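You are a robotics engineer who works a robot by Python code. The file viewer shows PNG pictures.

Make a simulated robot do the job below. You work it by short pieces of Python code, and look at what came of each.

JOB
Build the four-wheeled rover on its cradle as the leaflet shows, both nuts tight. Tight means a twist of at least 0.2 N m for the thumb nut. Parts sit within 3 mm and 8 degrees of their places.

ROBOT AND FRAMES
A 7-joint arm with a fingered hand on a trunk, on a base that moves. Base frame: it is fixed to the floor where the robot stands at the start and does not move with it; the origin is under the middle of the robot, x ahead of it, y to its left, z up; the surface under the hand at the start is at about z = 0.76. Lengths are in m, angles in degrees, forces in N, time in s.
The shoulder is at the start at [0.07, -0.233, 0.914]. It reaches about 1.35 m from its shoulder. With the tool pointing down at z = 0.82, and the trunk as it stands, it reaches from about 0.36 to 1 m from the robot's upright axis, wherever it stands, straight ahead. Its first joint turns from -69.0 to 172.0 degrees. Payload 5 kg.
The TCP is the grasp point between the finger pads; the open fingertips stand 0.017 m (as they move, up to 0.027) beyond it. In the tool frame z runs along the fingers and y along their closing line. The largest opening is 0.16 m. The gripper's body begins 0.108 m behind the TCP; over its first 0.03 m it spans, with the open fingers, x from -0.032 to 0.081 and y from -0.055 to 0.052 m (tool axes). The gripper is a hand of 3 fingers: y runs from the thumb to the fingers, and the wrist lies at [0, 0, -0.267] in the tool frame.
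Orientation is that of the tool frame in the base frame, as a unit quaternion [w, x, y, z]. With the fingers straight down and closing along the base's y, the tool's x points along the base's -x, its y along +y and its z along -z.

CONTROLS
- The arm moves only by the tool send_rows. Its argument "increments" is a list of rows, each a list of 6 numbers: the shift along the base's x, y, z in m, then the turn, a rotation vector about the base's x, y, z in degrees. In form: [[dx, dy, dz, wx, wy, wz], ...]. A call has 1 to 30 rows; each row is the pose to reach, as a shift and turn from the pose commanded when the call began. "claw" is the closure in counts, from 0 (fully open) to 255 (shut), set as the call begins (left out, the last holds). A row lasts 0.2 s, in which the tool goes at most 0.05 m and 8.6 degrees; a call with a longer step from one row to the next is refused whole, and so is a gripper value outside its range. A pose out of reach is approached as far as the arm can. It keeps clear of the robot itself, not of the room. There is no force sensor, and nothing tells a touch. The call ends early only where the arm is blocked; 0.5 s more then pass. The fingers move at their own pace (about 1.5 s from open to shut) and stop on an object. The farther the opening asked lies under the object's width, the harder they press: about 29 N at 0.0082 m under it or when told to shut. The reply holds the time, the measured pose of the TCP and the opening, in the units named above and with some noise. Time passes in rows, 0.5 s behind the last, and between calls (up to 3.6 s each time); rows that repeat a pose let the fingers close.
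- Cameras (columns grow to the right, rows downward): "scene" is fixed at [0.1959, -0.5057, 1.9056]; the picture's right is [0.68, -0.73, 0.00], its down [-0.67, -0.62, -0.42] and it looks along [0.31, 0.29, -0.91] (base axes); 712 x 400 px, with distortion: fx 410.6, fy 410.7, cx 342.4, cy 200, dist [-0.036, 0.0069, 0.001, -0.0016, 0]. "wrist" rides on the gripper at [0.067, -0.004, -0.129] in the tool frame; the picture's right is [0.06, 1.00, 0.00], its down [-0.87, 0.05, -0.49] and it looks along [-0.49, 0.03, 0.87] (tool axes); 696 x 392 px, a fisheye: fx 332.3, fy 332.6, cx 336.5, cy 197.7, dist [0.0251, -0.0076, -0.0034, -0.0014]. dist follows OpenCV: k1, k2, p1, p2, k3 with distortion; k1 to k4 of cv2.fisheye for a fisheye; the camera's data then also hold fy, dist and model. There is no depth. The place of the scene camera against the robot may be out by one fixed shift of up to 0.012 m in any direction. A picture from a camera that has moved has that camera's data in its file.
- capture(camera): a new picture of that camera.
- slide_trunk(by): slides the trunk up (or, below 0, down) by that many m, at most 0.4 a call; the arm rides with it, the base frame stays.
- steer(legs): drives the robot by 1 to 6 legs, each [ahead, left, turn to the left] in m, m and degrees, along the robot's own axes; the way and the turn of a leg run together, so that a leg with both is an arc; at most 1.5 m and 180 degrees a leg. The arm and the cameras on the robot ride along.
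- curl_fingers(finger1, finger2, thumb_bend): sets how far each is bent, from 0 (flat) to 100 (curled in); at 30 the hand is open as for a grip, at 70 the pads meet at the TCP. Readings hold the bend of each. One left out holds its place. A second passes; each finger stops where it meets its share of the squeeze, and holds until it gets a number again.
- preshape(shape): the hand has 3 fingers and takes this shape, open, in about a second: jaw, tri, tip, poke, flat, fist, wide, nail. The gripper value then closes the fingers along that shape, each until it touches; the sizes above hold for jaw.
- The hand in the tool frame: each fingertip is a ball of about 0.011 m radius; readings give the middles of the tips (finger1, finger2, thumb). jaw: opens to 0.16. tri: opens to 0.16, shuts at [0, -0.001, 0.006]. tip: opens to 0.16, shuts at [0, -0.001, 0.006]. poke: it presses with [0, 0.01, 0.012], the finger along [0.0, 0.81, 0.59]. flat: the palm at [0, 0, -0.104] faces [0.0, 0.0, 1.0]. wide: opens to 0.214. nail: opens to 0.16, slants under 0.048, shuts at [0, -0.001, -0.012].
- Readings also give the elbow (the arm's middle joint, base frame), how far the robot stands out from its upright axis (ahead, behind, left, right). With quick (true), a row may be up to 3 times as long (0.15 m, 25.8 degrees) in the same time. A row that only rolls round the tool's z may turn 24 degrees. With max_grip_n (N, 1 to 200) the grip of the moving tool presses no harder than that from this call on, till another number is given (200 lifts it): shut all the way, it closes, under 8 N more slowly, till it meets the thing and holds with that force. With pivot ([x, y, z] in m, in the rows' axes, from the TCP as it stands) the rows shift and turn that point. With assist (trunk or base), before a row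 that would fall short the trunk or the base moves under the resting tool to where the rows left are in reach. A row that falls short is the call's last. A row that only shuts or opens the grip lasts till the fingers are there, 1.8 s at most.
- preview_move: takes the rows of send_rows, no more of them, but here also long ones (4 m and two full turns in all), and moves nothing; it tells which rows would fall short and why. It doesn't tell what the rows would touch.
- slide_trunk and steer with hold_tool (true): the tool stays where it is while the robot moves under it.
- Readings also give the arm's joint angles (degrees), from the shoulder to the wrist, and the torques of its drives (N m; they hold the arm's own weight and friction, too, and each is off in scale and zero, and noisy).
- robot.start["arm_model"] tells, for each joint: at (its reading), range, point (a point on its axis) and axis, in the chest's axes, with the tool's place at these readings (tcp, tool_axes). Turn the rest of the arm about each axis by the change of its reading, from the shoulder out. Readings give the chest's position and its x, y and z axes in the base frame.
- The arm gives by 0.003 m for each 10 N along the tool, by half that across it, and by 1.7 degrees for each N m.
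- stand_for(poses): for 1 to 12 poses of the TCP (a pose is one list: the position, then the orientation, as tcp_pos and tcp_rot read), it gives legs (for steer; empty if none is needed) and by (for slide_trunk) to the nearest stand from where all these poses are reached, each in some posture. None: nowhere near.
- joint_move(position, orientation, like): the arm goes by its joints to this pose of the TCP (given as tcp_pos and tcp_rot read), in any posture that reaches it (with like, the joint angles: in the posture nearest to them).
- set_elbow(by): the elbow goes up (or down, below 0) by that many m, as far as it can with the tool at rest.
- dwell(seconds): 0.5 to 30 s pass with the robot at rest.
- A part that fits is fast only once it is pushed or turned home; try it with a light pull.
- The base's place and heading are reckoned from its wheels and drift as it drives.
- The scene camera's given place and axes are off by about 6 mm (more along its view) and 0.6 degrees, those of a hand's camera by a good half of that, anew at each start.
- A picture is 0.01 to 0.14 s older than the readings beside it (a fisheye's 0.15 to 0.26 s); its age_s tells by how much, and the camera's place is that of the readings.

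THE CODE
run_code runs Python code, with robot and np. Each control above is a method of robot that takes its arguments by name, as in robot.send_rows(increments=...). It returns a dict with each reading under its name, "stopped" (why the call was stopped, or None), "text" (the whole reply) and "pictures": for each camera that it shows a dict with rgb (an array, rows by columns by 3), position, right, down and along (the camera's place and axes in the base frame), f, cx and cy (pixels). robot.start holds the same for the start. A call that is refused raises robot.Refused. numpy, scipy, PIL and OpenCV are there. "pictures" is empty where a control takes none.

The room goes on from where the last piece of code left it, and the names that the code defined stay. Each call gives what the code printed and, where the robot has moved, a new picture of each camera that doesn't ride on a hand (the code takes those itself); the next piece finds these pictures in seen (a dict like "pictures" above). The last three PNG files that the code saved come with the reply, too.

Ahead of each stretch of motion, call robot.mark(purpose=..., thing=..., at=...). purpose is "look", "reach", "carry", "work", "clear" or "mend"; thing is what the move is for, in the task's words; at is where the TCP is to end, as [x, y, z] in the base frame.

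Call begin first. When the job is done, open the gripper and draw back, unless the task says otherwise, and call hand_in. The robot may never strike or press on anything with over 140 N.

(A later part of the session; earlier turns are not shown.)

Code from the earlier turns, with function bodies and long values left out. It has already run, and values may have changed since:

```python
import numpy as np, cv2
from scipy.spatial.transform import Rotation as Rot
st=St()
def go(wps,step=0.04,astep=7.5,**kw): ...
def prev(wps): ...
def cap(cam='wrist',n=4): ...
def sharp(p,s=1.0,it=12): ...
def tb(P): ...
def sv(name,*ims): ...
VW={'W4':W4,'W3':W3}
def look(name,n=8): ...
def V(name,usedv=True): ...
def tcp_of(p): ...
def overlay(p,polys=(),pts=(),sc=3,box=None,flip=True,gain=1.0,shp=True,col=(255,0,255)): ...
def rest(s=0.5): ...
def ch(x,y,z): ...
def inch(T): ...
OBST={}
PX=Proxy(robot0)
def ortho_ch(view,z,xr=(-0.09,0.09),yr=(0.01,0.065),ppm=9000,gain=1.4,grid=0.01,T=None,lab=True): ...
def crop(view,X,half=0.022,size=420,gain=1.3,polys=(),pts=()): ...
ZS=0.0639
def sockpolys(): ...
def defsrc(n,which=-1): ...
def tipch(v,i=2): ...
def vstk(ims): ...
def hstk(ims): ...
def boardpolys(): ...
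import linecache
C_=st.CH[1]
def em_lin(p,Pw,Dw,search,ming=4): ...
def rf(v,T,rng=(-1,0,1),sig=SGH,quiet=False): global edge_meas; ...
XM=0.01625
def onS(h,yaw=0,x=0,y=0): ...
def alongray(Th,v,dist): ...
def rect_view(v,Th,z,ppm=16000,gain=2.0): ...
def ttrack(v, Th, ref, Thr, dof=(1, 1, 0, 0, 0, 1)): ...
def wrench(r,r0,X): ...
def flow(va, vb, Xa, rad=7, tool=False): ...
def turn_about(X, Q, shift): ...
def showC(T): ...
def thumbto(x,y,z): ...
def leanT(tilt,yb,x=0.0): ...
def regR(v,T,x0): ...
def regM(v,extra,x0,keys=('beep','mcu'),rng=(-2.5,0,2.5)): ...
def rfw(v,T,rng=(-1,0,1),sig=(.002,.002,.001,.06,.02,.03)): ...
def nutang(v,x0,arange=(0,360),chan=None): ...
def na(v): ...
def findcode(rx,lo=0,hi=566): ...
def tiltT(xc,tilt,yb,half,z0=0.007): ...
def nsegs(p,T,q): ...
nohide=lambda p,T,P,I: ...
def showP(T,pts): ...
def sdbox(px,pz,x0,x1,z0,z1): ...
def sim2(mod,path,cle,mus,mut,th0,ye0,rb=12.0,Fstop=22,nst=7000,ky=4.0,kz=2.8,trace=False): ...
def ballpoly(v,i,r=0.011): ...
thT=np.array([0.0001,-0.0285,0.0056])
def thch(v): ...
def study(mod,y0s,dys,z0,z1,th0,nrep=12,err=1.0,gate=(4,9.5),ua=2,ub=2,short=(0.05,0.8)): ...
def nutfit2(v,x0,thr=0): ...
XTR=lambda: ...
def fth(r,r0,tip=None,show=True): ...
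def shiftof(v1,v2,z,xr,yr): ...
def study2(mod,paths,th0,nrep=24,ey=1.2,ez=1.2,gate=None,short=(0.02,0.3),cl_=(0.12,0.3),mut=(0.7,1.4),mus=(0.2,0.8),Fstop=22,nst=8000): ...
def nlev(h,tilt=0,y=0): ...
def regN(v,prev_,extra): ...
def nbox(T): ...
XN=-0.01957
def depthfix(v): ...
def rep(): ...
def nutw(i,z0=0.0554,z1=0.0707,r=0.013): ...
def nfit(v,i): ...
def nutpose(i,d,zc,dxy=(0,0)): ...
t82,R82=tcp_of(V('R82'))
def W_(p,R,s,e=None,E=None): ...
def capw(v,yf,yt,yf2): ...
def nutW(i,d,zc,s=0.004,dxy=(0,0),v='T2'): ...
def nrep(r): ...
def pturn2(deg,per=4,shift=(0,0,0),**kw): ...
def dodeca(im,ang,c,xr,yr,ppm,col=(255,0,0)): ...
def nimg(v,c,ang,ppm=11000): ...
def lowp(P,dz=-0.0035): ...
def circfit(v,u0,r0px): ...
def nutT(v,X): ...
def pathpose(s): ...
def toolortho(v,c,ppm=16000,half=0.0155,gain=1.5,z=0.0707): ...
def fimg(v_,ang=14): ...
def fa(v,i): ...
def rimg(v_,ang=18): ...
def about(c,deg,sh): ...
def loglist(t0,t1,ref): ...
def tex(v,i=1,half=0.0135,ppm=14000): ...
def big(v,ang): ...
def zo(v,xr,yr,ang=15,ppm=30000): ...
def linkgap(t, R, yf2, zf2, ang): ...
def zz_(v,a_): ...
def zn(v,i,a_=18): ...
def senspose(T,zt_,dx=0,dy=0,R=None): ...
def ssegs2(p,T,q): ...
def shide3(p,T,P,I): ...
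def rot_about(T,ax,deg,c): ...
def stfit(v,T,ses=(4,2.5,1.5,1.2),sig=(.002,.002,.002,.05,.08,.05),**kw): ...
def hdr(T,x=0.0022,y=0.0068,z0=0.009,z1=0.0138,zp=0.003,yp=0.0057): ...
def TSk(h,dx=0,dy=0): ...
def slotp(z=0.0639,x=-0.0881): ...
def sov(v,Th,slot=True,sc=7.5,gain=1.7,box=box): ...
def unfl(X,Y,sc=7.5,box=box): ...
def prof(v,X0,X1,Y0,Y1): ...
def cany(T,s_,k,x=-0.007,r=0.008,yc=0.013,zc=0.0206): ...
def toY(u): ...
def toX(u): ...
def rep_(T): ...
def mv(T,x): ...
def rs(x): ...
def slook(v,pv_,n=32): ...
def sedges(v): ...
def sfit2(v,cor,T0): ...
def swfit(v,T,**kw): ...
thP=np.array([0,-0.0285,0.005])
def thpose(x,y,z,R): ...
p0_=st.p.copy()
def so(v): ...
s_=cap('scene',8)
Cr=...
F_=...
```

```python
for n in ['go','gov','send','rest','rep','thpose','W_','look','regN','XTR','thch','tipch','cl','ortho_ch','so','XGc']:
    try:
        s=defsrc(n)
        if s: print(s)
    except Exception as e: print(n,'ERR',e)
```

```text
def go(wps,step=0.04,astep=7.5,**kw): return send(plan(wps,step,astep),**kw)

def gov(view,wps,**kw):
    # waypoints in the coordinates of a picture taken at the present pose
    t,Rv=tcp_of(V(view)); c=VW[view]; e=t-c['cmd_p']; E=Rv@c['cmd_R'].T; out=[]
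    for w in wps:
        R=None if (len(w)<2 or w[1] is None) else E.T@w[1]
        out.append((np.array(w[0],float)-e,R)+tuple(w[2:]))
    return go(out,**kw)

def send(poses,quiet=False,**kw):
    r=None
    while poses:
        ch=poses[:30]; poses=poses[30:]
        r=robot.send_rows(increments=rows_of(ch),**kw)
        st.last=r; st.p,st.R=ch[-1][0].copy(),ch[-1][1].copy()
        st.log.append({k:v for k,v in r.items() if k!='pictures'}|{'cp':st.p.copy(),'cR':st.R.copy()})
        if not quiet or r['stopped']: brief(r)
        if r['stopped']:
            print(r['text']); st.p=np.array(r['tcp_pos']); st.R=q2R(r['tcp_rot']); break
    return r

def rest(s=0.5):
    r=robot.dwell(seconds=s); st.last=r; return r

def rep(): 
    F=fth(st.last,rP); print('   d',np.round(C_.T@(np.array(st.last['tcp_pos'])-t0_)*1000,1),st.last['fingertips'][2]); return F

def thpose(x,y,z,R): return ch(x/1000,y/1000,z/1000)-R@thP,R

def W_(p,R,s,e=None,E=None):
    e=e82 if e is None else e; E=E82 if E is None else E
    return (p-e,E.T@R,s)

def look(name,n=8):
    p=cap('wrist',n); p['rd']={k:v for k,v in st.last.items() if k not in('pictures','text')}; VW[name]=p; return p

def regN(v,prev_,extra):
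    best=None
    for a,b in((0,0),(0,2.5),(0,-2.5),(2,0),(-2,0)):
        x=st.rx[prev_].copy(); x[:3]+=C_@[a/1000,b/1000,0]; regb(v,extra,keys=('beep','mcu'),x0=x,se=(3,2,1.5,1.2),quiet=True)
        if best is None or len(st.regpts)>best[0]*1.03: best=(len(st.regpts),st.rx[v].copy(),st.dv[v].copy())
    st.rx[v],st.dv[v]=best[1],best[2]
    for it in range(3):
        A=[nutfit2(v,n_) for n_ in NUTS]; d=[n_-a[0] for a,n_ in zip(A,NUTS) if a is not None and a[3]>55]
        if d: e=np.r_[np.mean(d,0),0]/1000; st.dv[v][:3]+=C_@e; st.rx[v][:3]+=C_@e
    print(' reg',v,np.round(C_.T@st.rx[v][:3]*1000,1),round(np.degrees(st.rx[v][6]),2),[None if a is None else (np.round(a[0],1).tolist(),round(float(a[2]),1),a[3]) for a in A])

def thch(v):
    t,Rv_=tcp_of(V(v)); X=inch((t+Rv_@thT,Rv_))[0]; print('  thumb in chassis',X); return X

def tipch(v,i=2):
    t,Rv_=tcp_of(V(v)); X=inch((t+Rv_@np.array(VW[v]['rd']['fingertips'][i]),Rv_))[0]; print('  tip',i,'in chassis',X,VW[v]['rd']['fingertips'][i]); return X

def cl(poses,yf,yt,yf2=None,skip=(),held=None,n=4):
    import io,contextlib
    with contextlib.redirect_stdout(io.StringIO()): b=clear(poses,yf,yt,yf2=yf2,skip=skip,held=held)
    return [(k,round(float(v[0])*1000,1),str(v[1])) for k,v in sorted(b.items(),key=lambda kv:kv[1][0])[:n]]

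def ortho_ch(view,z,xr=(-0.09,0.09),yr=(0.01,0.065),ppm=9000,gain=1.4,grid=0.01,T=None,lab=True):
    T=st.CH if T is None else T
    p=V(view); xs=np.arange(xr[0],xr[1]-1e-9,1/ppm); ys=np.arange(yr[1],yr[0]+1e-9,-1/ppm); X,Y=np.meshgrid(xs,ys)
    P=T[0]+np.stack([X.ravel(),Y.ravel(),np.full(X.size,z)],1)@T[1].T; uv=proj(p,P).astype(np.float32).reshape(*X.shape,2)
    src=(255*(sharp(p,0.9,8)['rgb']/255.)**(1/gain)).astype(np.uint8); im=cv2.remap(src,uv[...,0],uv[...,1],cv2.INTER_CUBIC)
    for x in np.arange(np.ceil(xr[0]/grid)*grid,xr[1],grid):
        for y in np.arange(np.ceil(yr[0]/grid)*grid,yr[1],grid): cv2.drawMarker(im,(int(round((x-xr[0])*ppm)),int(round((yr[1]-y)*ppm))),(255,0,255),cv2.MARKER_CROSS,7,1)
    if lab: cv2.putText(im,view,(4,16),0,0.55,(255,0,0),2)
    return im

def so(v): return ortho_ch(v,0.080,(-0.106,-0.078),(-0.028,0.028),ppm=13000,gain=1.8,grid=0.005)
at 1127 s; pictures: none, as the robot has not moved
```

```python
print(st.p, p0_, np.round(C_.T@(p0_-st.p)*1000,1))
print(inch((st.p,st.R)))
w=W_(t82+C_@[-0.0005,-0.0005,0.003],R82,0.012)
print(inch((w[0],w[1])))
print(inch((t82,R82)))
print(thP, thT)
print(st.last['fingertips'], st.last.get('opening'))
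print(defsrc('plan')); print(defsrc('prev')); print(defsrc('inch')); print(defsrc('fth'))
```

```text
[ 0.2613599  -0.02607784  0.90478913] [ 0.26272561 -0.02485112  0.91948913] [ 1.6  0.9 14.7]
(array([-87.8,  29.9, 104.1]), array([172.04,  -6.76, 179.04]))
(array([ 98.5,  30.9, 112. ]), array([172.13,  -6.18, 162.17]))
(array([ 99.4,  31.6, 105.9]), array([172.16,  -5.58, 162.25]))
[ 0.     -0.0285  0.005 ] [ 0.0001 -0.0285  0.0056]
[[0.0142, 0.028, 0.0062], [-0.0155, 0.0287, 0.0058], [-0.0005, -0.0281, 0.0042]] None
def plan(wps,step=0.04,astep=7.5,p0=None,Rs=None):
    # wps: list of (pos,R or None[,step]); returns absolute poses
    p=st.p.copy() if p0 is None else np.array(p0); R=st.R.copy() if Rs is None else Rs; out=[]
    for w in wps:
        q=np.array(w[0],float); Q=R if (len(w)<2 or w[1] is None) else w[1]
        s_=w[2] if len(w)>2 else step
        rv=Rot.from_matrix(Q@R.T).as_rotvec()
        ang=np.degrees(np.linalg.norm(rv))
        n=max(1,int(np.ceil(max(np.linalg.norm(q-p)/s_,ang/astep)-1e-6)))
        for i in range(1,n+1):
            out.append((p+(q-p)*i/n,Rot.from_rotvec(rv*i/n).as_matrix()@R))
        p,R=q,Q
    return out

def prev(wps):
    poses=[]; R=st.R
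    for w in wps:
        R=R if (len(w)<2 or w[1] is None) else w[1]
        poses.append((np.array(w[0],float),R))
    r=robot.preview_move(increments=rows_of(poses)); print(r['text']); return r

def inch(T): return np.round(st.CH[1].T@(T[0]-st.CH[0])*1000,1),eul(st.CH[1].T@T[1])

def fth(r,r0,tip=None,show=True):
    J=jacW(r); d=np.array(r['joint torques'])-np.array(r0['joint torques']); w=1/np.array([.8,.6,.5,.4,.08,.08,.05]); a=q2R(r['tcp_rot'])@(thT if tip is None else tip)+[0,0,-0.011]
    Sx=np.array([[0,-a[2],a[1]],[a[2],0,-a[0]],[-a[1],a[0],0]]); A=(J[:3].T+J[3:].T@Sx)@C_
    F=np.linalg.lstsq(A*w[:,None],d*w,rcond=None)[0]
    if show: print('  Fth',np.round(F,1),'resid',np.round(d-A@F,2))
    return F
at 1127 s; pictures: none, as the robot has not moved
```

```python
pG=w[0]; RG=w[1]
up=p0_+C_@[0,0,0.005]
mid=pG+C_@[-0.01,0,0.010]
PX.mark(purpose='clear',thing='ultrasonic sensor',at=[float(x) for x in up])
go([(up,None,0.007)],quiet=True)
PX.mark(purpose='reach',thing='green buzzer module',at=[float(x) for x in pG])
go([(mid,RG,0.035),(pG,RG,0.008)])
rest()
look('Y1'); regN('Y1','V1',XTR()); thch('Y1')
sv_=vstk([ortho_ch(v,0.069,(0.06,0.11),(-0.03,0.03),ppm=9000,gain=1.6) for v in ['Y1']]) if False else None
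im=hstk([ortho_ch(v,0.069,(0.06,0.11),(-0.03,0.03),ppm=9000,gain=1.6) for v in ['Y1','V1','V3']])
from PIL import Image
Image.fromarray(im).save('y1.png'); Image.fromarray(VW['Y1']['rgb'].astype(np.uint8)).resize((1392,784)).save('y1b.png')
```

```text
t 1129.5 tcp [0.4461, 0.0175, 0.9112] err mm [ 3.1  2.  -1.4] deg [ 0.1  0.  -0.1] gap 0.0357 stopped None
 reg Y1 [-3.7 -0.4 -0.9] 0.45 [None, ([53.3, 0.7], 18.6, 180)]
  thumb in chassis [ 88.9   5.8 100.7]
at 1130 s; pictures: scene, y1.png, y1b.png
```

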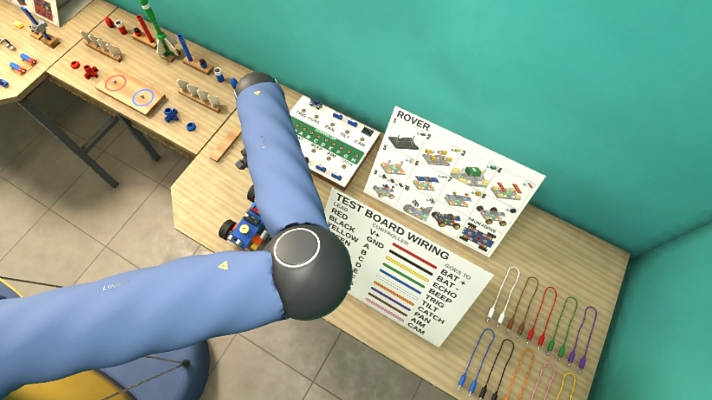

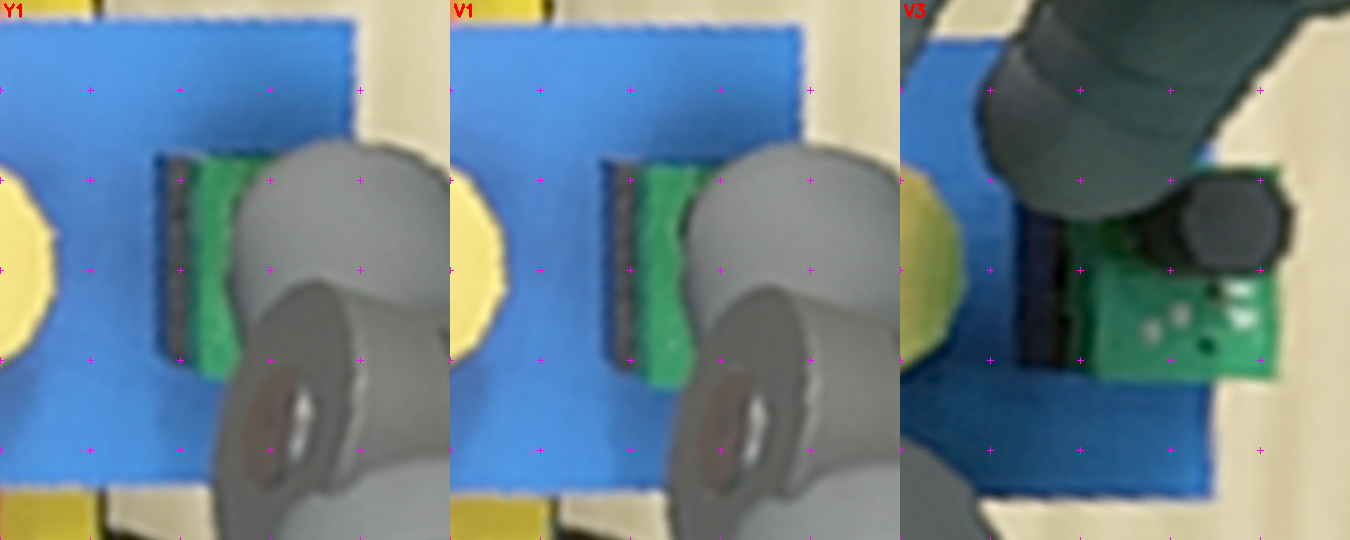

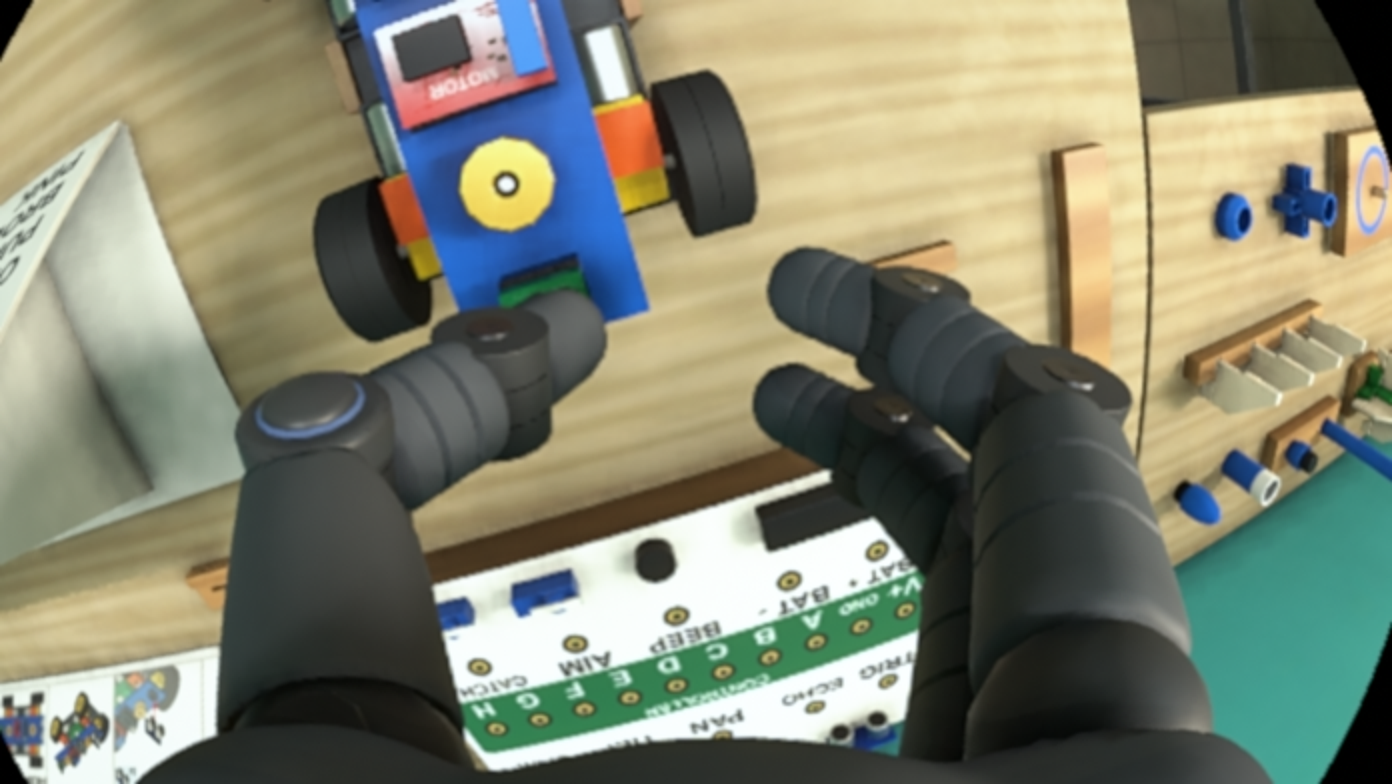

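```python
rP=st.last; p0_=st.p.copy(); t0_=np.array(rP['tcp_pos'])
PX.mark(purpose='work',thing='green buzzer module',at=[float(x) for x in t0_+C_@[0,0,-0.009]])
go([(p0_+C_@[-0.0005,-0.0007,-0.006],None,0.004),(p0_+C_@[-0.0008,-0.0007,-0.012],None,0.002)]); F=rep()
look('Y2'); regN('Y2','Y1',XTR()); thch('Y2')
im=hstk([ortho_ch(v,0.069,(0.06,0.11),(-0.03,0.03),ppm=9000,gain=1.6) for v in ['Y1','Y2','V2']])
Image.fromarray(im).save('y1.png')
```

```text
t 1131.7 tcp [0.4439, 0.0147, 0.9051] err mm [1.6 0.1 4.5] deg [-0.3 -0.2  0. ] gap 0.0363 stopped None
  Fth [ 0.6  2.2 -9. ] resid [-0.27  0.05  0.13 -0.16 -0.01  0.02 -0.05]
   d [-2.5 -2.3 -6.5] [0.0006, -0.0287, 0.0044]
 reg Y2 [-5.  -0.  -1.2] 0.26 [None, ([53.3, 0.7], 17.9, 180)]
  thumb in chassis [87.3  4.4 92.8]
at 1132 s; pictures: scene, y1.png
```

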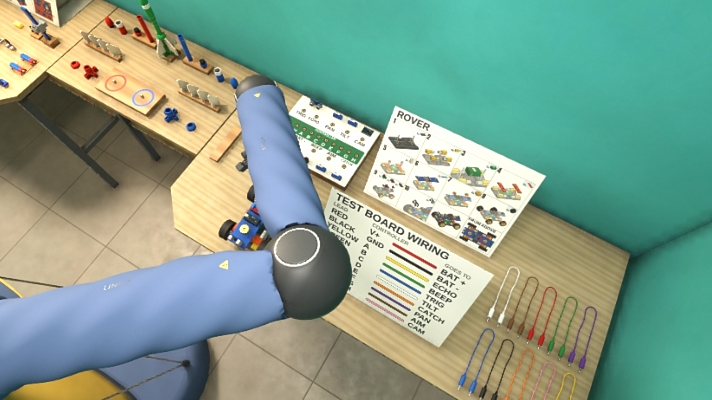

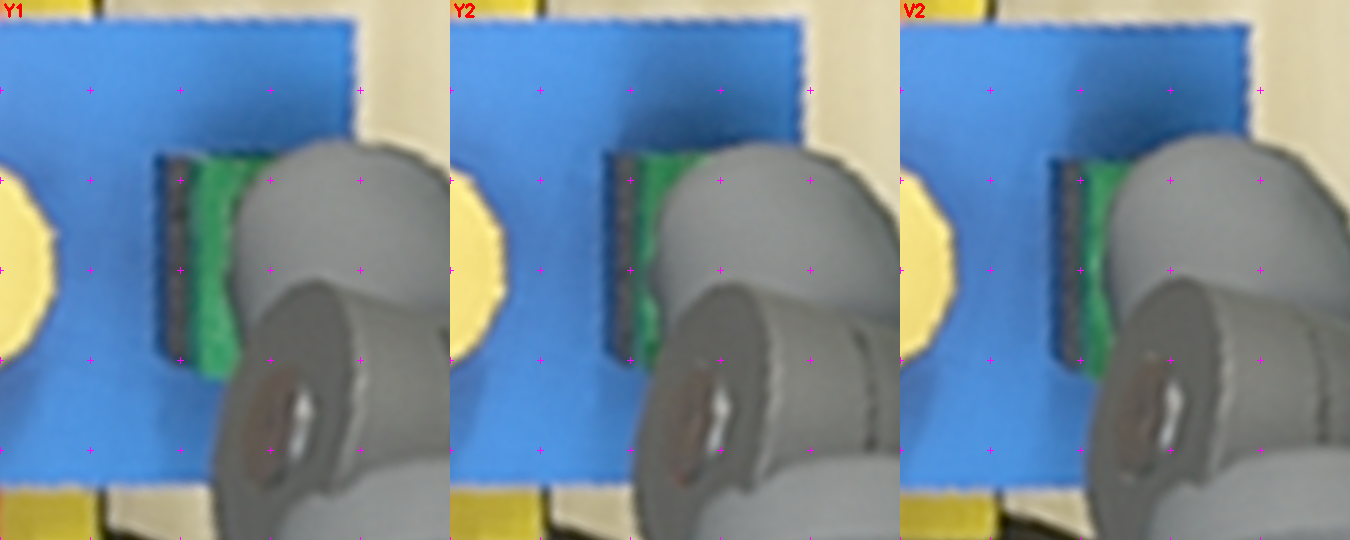

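```python
go([(p0_+C_@[-0.0012,-0.0007,-0.016],None,0.002)]); F=rep()
look('Y3'); regN('Y3','Y2',XTR()); thch('Y3')
im=hstk([ortho_ch(v,0.069,(0.06,0.11),(-0.03,0.03),ppm=9000,gain=1.6) for v in ['Y2','Y3','V2']])
Image.fromarray(im).save('y1.png')
thch('V2')
```

```text
t 1132.8 tcp [0.4432, 0.0148, 0.9034] err mm [1.3 0.2 6.8] deg [-0.8 -0.  -0.2] gap 0.0348 stopped None
  Fth [  3.1   2.6 -19.5] resid [ 0.52 -0.14 -0.32 -0.07  0.    0.01  0.  ]
   d [-3.1 -2.1 -8.2] [0.0003, -0.028, 0.0051]
 reg Y3 [-4.2 -0.2 -2.3] 0.46 [None, ([53.3, 0.7], 17.1, 180)]
  thumb in chassis [87.2  3.7 92. ]
  thumb in chassis [87.7  5.3 92.1]
at 1133 s; pictures: scene, y1.png
```

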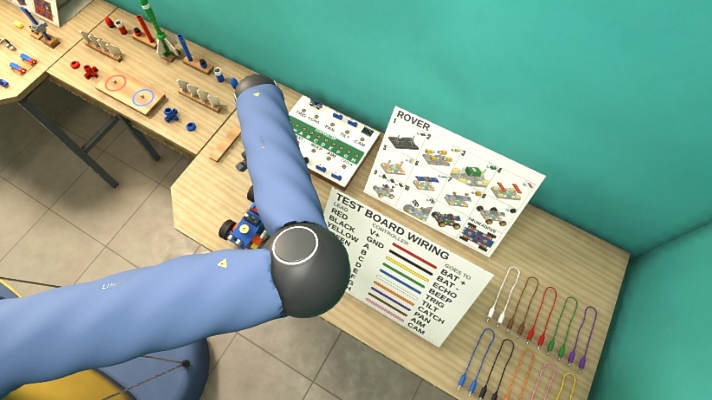

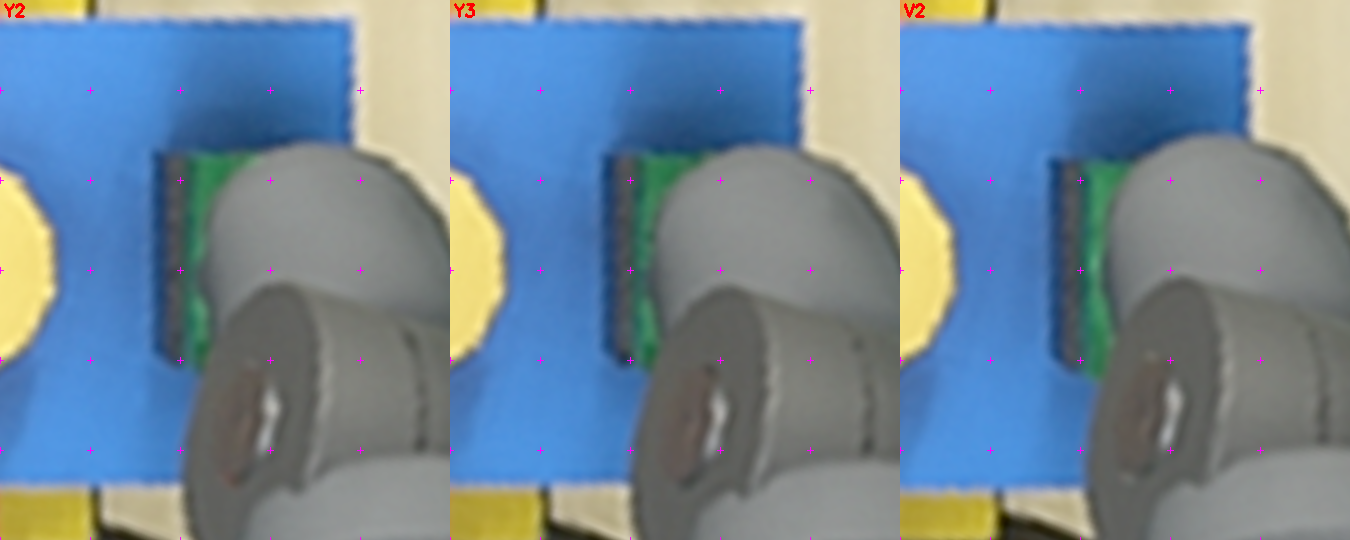

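```python
print(defsrc('findcode')); 
try:
    print(findcode(r"purpose='work',thing='[^']*(Nano|nano|red|motor driver)",380,640))
except Exception as e: print(e)
```

```text
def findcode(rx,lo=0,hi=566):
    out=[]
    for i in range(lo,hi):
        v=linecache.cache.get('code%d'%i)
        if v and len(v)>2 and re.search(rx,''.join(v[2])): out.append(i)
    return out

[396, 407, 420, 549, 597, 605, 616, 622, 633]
at 1133 s; pictures: none, as the robot has not moved
```

```python
import io,contextlib
for v in ['R55','R56','R57','R58','R59','R61','R62','R68','R69','R78','R79','R80','R81','R82','R83']:
    if v in VW:
        with contextlib.redirect_stdout(io.StringIO()): X=thch(v); t,Rv_=tcp_of(V(v))
        print(v,X,inch((t,Rv_))[1],VW[v]['rd']['fingertips'][2],VW[v]['rd']['fingertips'][0])
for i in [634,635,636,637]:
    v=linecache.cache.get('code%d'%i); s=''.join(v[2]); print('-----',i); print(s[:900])
print(XN,XM,ZS)
```

```text
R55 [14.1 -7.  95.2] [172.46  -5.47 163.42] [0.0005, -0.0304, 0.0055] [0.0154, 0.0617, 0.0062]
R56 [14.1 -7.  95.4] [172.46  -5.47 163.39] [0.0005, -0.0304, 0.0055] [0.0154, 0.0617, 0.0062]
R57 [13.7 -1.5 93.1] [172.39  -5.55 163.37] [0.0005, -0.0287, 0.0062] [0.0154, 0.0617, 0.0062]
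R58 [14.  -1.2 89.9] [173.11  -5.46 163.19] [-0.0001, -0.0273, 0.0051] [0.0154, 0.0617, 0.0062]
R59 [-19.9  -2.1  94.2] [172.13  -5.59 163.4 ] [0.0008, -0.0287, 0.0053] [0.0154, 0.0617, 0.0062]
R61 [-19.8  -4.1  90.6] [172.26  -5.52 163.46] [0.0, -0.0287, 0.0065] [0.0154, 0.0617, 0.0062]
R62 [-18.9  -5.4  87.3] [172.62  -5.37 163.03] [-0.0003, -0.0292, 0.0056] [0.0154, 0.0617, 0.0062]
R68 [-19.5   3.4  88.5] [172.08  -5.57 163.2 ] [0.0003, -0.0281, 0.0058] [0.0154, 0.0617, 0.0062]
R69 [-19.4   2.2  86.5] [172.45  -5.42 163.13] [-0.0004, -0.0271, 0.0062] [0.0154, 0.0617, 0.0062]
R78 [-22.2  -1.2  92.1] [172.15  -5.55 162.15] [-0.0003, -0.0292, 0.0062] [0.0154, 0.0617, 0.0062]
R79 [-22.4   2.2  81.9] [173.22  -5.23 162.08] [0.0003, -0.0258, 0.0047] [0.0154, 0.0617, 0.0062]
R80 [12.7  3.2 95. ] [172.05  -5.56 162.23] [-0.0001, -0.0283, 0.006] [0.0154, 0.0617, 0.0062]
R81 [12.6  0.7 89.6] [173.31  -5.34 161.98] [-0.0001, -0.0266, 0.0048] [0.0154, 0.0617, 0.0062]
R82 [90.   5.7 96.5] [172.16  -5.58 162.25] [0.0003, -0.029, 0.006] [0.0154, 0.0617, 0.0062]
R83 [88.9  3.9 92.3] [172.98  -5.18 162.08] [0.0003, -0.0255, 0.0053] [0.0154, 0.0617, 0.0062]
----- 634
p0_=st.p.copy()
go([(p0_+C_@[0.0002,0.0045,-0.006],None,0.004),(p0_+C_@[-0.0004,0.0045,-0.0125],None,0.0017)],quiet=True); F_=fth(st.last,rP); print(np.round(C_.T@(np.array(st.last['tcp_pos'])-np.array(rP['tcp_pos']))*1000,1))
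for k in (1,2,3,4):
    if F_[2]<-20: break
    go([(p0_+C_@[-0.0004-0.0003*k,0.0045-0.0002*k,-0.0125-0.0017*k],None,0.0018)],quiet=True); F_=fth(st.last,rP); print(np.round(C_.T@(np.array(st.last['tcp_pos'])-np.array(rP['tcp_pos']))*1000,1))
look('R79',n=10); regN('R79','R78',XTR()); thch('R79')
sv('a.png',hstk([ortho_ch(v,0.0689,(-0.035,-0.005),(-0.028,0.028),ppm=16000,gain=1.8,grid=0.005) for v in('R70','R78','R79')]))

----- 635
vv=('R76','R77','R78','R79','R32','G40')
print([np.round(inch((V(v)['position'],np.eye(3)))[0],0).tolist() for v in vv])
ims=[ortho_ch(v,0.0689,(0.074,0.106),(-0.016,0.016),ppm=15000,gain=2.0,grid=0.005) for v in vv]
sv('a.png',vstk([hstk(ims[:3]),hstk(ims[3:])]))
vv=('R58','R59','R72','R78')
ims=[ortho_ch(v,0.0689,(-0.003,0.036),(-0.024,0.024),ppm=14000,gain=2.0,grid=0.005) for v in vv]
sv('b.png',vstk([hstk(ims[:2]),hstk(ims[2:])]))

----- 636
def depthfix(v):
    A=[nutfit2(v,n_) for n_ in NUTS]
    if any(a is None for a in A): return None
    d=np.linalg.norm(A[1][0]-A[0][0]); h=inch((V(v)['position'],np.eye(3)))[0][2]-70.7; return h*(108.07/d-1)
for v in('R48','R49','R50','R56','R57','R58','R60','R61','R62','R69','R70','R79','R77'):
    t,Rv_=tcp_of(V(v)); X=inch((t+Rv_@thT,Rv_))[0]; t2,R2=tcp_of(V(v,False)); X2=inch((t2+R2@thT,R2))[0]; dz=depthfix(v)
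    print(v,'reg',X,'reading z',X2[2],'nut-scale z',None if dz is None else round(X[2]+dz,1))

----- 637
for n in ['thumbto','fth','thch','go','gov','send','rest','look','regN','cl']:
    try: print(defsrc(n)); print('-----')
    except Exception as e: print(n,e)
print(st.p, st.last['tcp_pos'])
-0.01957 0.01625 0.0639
at 1133 s; pictures: none, as the robot has not moved
```

```python
vv=('R82','V1','Y1','Y3')
print([np.round(inch((V(v)['position'],np.eye(3)))[0],0).tolist() for v in vv])
ims=[ortho_ch(v,0.0689,(-0.004,0.068),(-0.028,0.028),ppm=9000,gain=1.5,grid=0.005) for v in vv]
sv('a.png',vstk([hstk(ims[:2]),hstk(ims[2:])]))
```

```text
[[40.0, 24.0, 246.0], [38.0, 22.0, 249.0], [38.0, 23.0, 250.0], [37.0, 24.0, 241.0]]
at 1133 s; pictures: a.png
```

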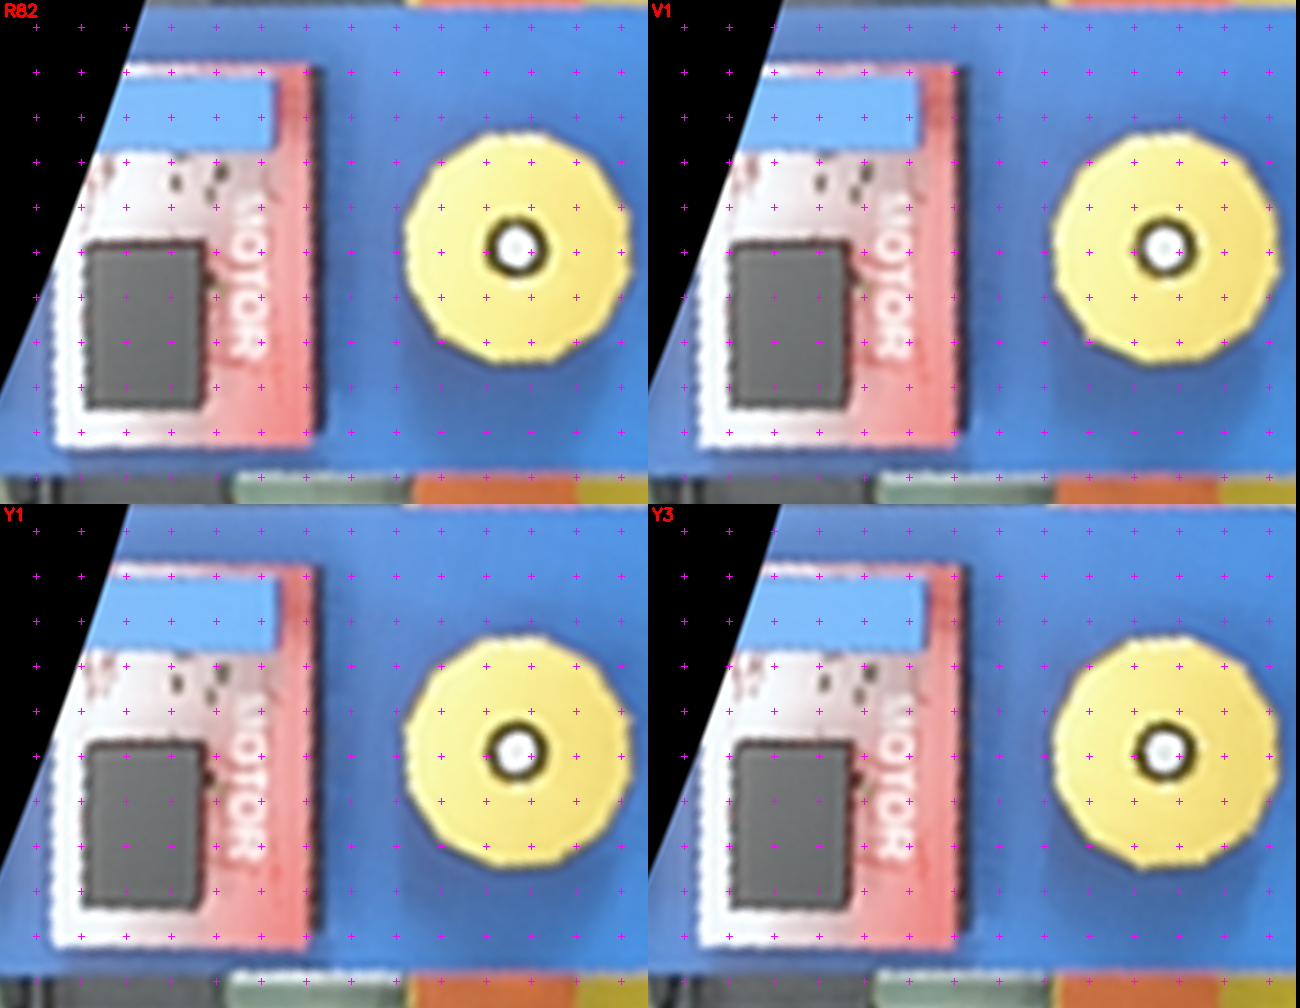

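```python
thY=np.array([88.9,5.3,100.7]); pY=p0_.copy()
def tY(x,y,z): return pY+C_@((np.array([x,y,z])-thY)/1000)
PX.mark(purpose='reach',thing='red motor driver module',at=tY(14.5,3.2,96).tolist())
go([(tY(88.5,5,99),None,0.007),(tY(70,4.5,103),None,0.019),(tY(24,3.5,101),None,0.03),(tY(15.5,3.2,96),None,0.01)]); rest()
look('Y4'); regN('Y4','R80',XTR()); thch('Y4'); rP=st.last; p0_=st.p.copy(); t0_=np.array(rP['tcp_pos'])
vv=('R80','Y4')
ims=[ortho_ch(v,0.0689,(-0.07,0.04),(-0.028,0.028),ppm=9000,gain=1.5,grid=0.005) for v in vv]
sv('a.png',vstk(ims))
```

```text
t 1134.7 tcp [0.3745, -0.0027, 0.9085] err mm [ 2.7 -0.2  0.6] deg [ 0.1 -0.1  0. ] gap 0.0347 stopped None
 reg Y4 [-3.5  0.5 -1.9] 0.42 [([-54.7, 0.0], 13.1, 145), ([53.3, 0.4], 18.0, 119)]
  thumb in chassis [15.7  2.8 96.9]
at 1135 s; pictures: scene, a.png
```

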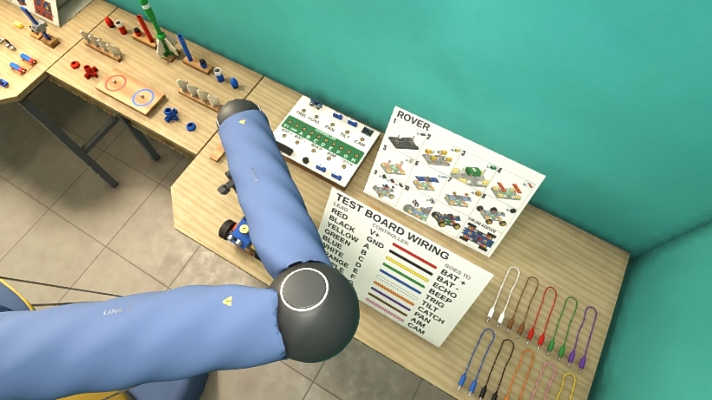

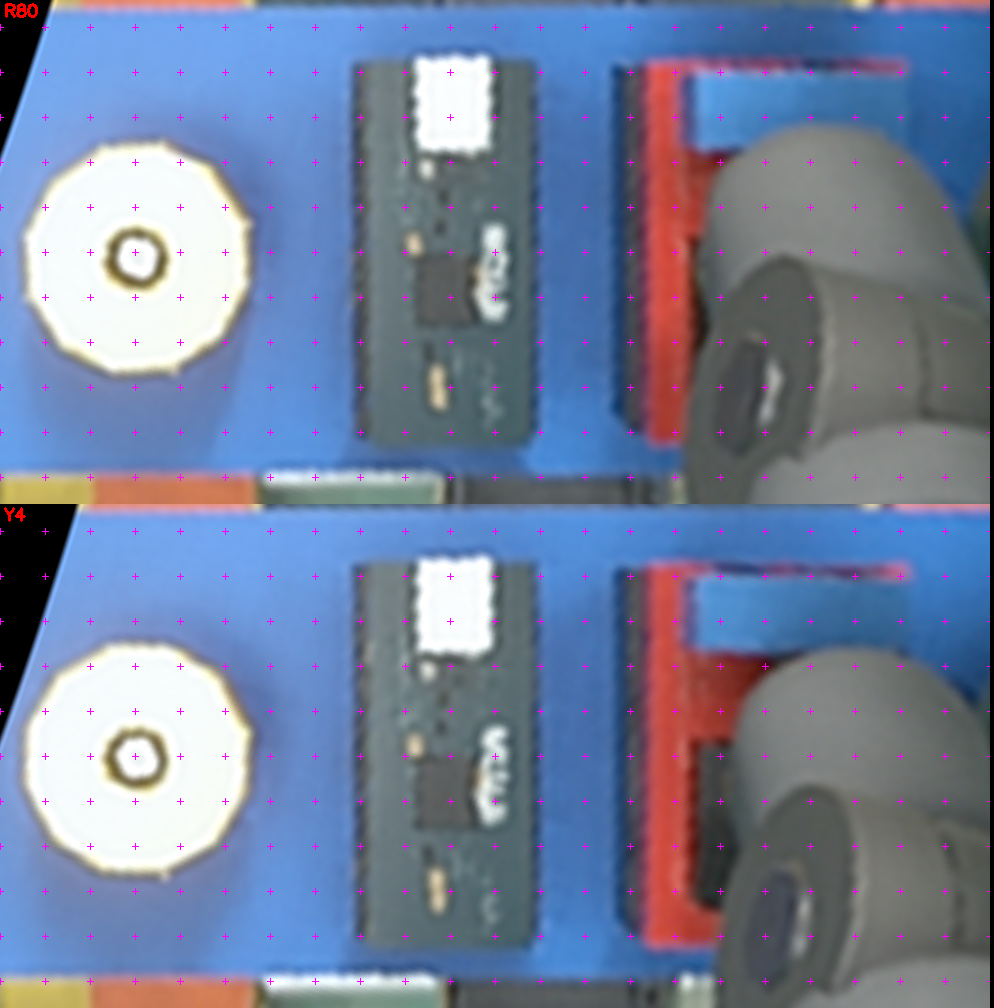

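```python
PX.mark(purpose='work',thing='red motor driver module, pressed home',at=(t0_+C_@[-0.002,-0.001,-0.008]).tolist())
go([(p0_+C_@[-0.0005,0,-0.006],None,0.004),(p0_+C_@[-0.0008,0,-0.012],None,0.002)]); F=rep()
for k in (1,2,3):
    if F[2]<-17.5: break
    go([(p0_+C_@[-0.0008-0.0003*k,0,-0.012-0.002*k],None,0.0021)],quiet=True); F=rep()
look('Y5'); regN('Y5','Y4',XTR()); thch('Y5')
vv=('R81','Y4','Y5')
ims=[ortho_ch(v,0.0689,(-0.035,0.04),(-0.028,0.028),ppm=6500,gain=1.5,grid=0.005) for v in vv]
sv('a.png',hstk(ims))
```

```text
t 1136.8 tcp [0.374, -0.0024, 0.9003] err mm [3.  0.3 4.4] deg [-0.5 -0.3  0. ] gap 0.0369 stopped None
  Fth [  0.9   2.7 -11.8] resid [ 0.23  1.26 -0.16  0.06  0.03  0.01  0.02]
   d [-0.4  0.6 -8.4] [-0.0002, -0.0293, 0.0036]
  Fth [  0.4   2.5 -17.1] resid [ 0.41  0.48 -0.17  0.64  0.01 -0.05  0.05]
   d [-0.5  0.2 -8.1] [0.0007, -0.0281, 0.004]
  Fth [  0.8   1.6 -21.4] resid [ 0.34  0.71 -0.23 -0.26  0.02  0.01  0.06]
   d [-0.4  0.4 -8.4] [0.0007, -0.0281, 0.004]
 reg Y5 [-3.2 -0.7 -1.8] 0.3 [([-54.7, 0.0], 13.2, 137), ([53.2, 0.4], 18.7, 131)]
  thumb in chassis [15.5  1.8 88.9]
at 1138 s; pictures: scene, a.png
```

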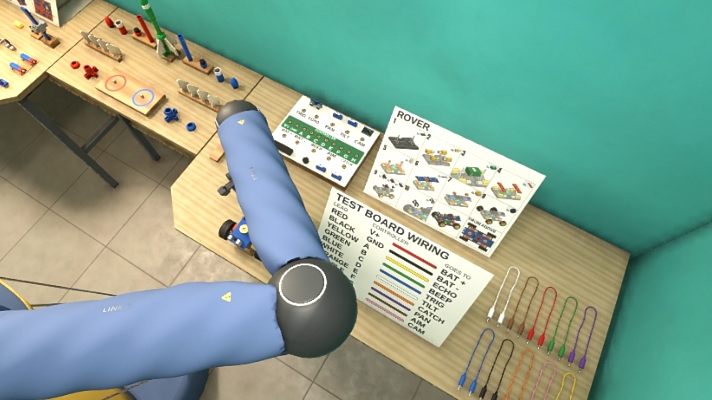

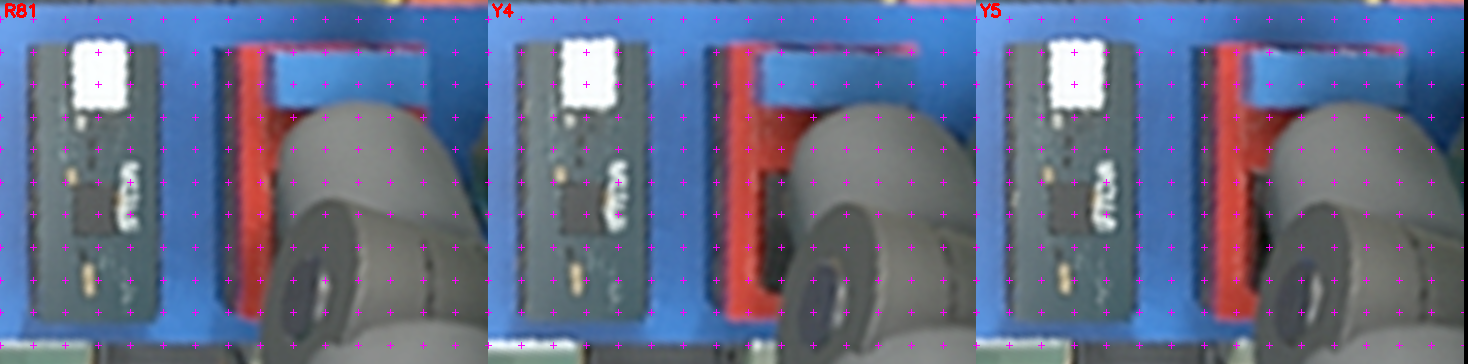

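```python
thY=np.array([15.7,2.8,96.9]); pY=p0_.copy()
PX.mark(purpose='reach',thing='Nano controller module',at=tY(-20.3,3,89).tolist())
go([(tY(15.2,2.8,95.5),None,0.0075),(tY(5,2.8,98),None,0.011),(tY(-14,3,96.5),None,0.02),(tY(-20.3,3,89),None,0.006)]); rest()
look('Y6'); regN('Y6','Y4',XTR()); thch('Y6'); rP=st.last; p0_=st.p.copy(); t0_=np.array(rP['tcp_pos'])
vv=('R79','Y6')
ims=[ortho_ch(v,0.0689,(-0.105,0.01),(-0.028,0.028),ppm=9000,gain=1.5,grid=0.005) for v in vv]
sv('a.png',vstk(ims))
```

```text
t 1139.9 tcp [0.3399, -0.0105, 0.8989] err mm [ 3.3 -0.3 -1.1] deg [ 0.1 -0.1  0. ] gap 0.0354 stopped None
 reg Y6 [-3.8  0.2 -3.1] 0.28 [([-54.9, -0.0], 12.9, 180), ([53.4, 0.4], 17.1, 180)]
  thumb in chassis [-20.8   2.1  87.2]
at 1140 s; pictures: scene, a.png
```

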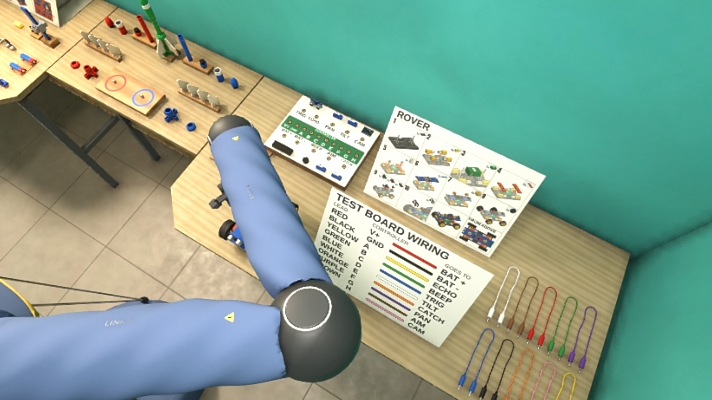

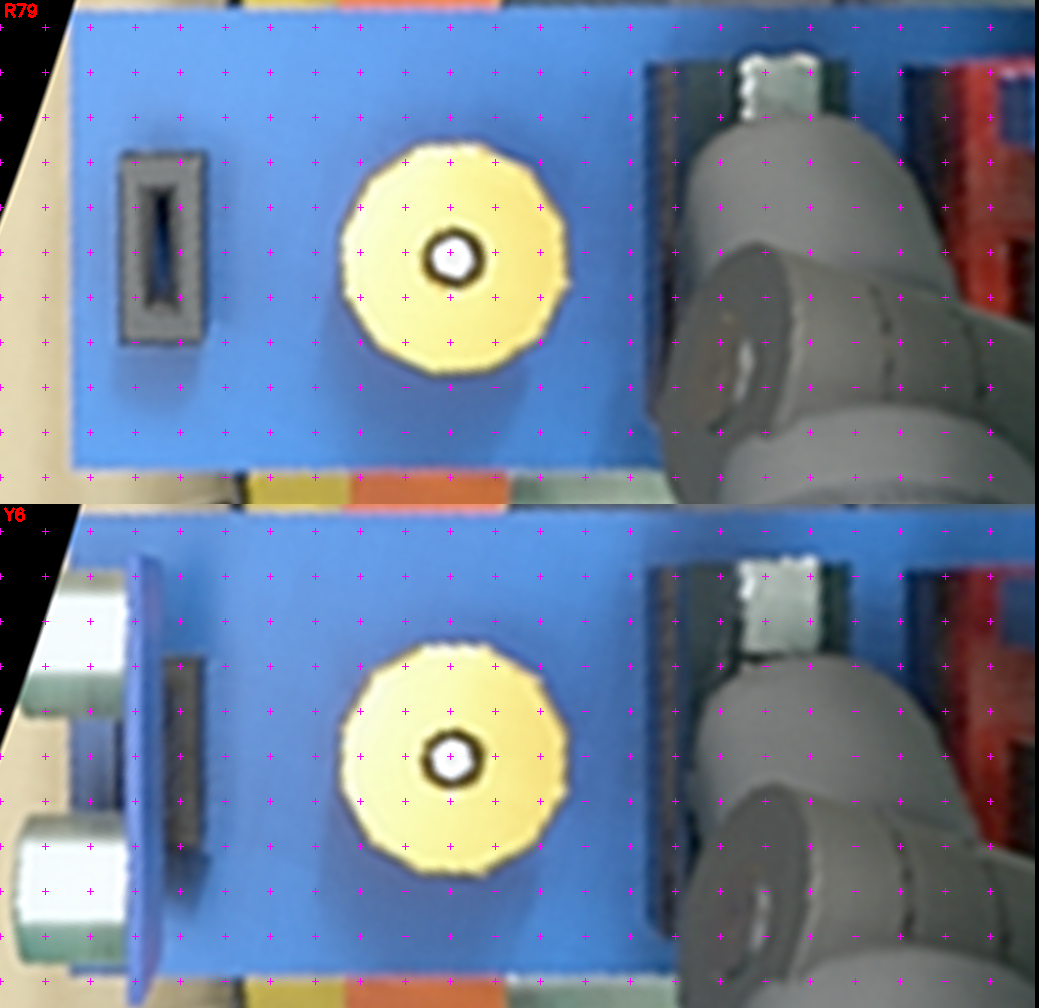

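```python
PX.mark(purpose='work',thing='Nano controller module, pressed home',at=(t0_+C_@[0,0,-0.005]).tolist())
go([(p0_+C_@[-0.0002,0.001,-0.005],None,0.003),(p0_+C_@[-0.0005,0.001,-0.011],None,0.002)]); F=rep()
for k in (1,2,3):
    if F[2]<-17.5: break
    go([(p0_+C_@[-0.0005-0.0003*k,0.001,-0.011-0.002*k],None,0.0021)],quiet=True); F=rep()
look('Y7'); regN('Y7','Y6',XTR()); thch('Y7')
vv=('R79','Y6','Y7')
ims=[ortho_ch(v,0.0689,(-0.04,0.012),(-0.028,0.028),ppm=9000,gain=1.8,grid=0.005) for v in vv]
sv('a.png',hstk(ims))
```

```text
t 1141.7 tcp [0.3387, -0.0095, 0.8956] err mm [ 2.8 -0.2  6.6] deg [-0.6 -0.3 -0.1] gap 0.0365 stopped None
  Fth [  1.2   4.1 -15.9] resid [ 0.61 -0.21 -0.35 -0.4   0.    0.04 -0.03]
   d [-1.   0.9 -3.3] [-0.0002, -0.029, 0.0045]
  Fth [  2.5   5.3 -22.5] resid [ 0.74 -0.46 -0.42 -0.43 -0.    0.04 -0.02]
   d [-1.7  0.6 -3.2] [-0.0002, -0.029, 0.0045]
 reg Y7 [-2.9 -0.9 -3. ] 0.49 [([-54.8, -0.1], 13.9, 180), ([53.3, 0.5], 19.0, 180)]
  thumb in chassis [-20.7   2.3  83.2]
at 1142 s; pictures: scene, a.png
```

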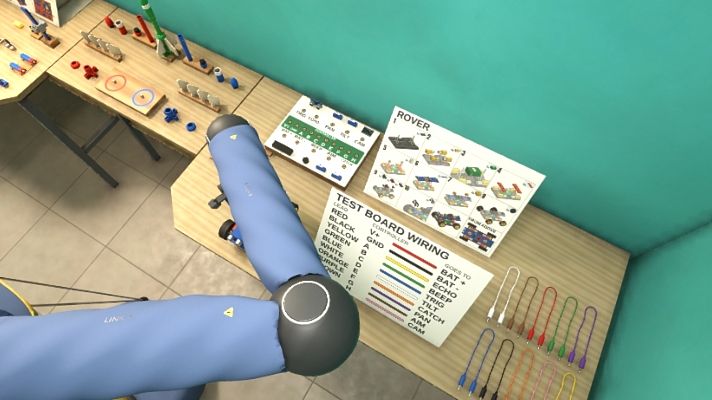

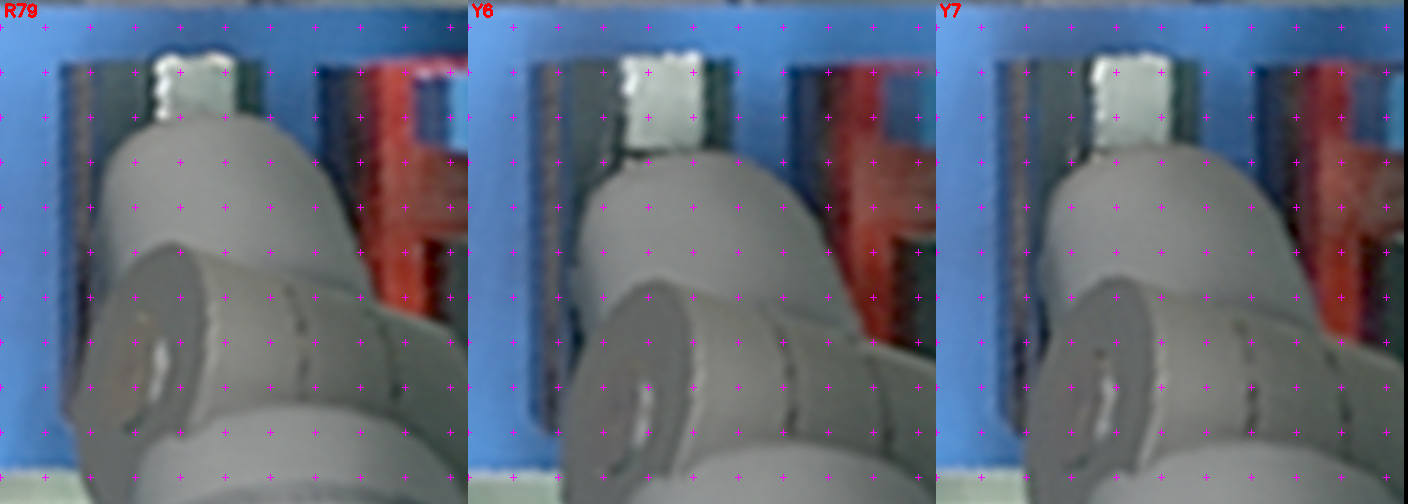

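```python
Rf=C_@Rot.from_euler('z',180,degrees=True).as_matrix()@Rot.from_euler('x',180,degrees=True).as_matrix()
print(inch((st.p,Rf)), Rf[:,0]@C_, Rf[:,1]@C_)
pF=ch(-0.05,0.005,0.175)
r=prev([(p0_+C_@[0,0,0.02],None),(pF,Rf),(ch(-0.17,0.03,0.23),Rf)])
```

```text
(array([-11.7,  30. ,  86.4]), array([180.,   0., 180.])) [-1.00000000e+00  1.11486663e-16  0.00000000e+00] [1.07895328e-16 1.00000000e+00 1.22464680e-16]
would fall short: row 3 (row 3: joint 3, 4 at its end (1 is at the shoulder); short by 0.012 m and 1.0 degrees; the last pose is in reach with the trunk moved by 0.1 m; with assist the robot looks for a place from which the rows are in reach)
fingertips at the last pose, as now bent (base frame): [[0.164, -0.023, 1.024], [0.193, -0.017, 1.024], [0.191, -0.075, 1.026]]
at 1142 s; pictures: scene
```

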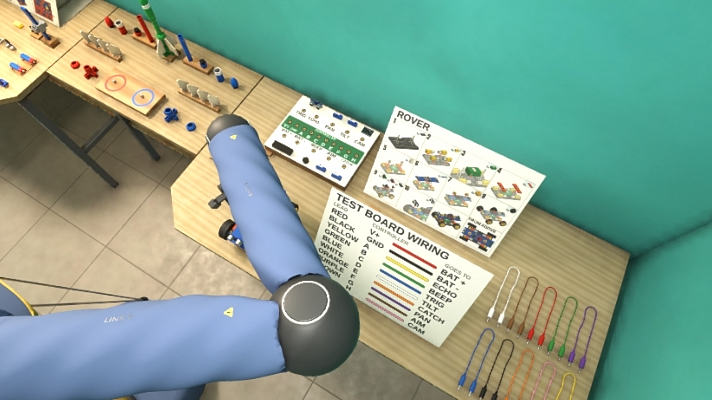

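```python
PX.mark(purpose='clear',thing='rover',at=pF.tolist())
go([(p0_+C_@[0,0,0.002],None,0.008),(p0_+C_@[-0.003,0,0.03],None,0.014)],quiet=True)
go([(pF,Rf,0.014)],claw=0); rest()
look('Y8',n=16); regN('Y8','Y6',XTR())
print(inch((V('Y8')['position'],np.eye(3)))[0])
Image.fromarray(sharp(VW['Y8'],0.9,8)['rgb'].astype(np.uint8)).resize((1392,784),Image.BICUBIC).save('y1b.png')
sv('a.png',ortho_ch('Y8',0.03,(-0.12,0.12),(-0.095,0.095),ppm=5500,gain=1.6,grid=0.01))
sv('b.png',ortho_ch('Y8',0.0689,(-0.11,0.11),(-0.035,0.035),ppm=6500,gain=1.6,grid=0.01))
```

```text
t 1145.1 tcp [0.3056, -0.041, 0.9747] err mm [ 2.   1.1 -1. ] deg [ 0.4 -0.3 -0.1] gap 0.1591 stopped None
 reg Y8 [-3.9 -1.4 -2.5] 0.35 [([-55.0, -0.2], 14.4, 180), ([53.5, 0.6], 16.6, 180)]
[-120.1   -3.   308. ]
at 1146 s; pictures: scene, y1b.png, a.png, b.png
```

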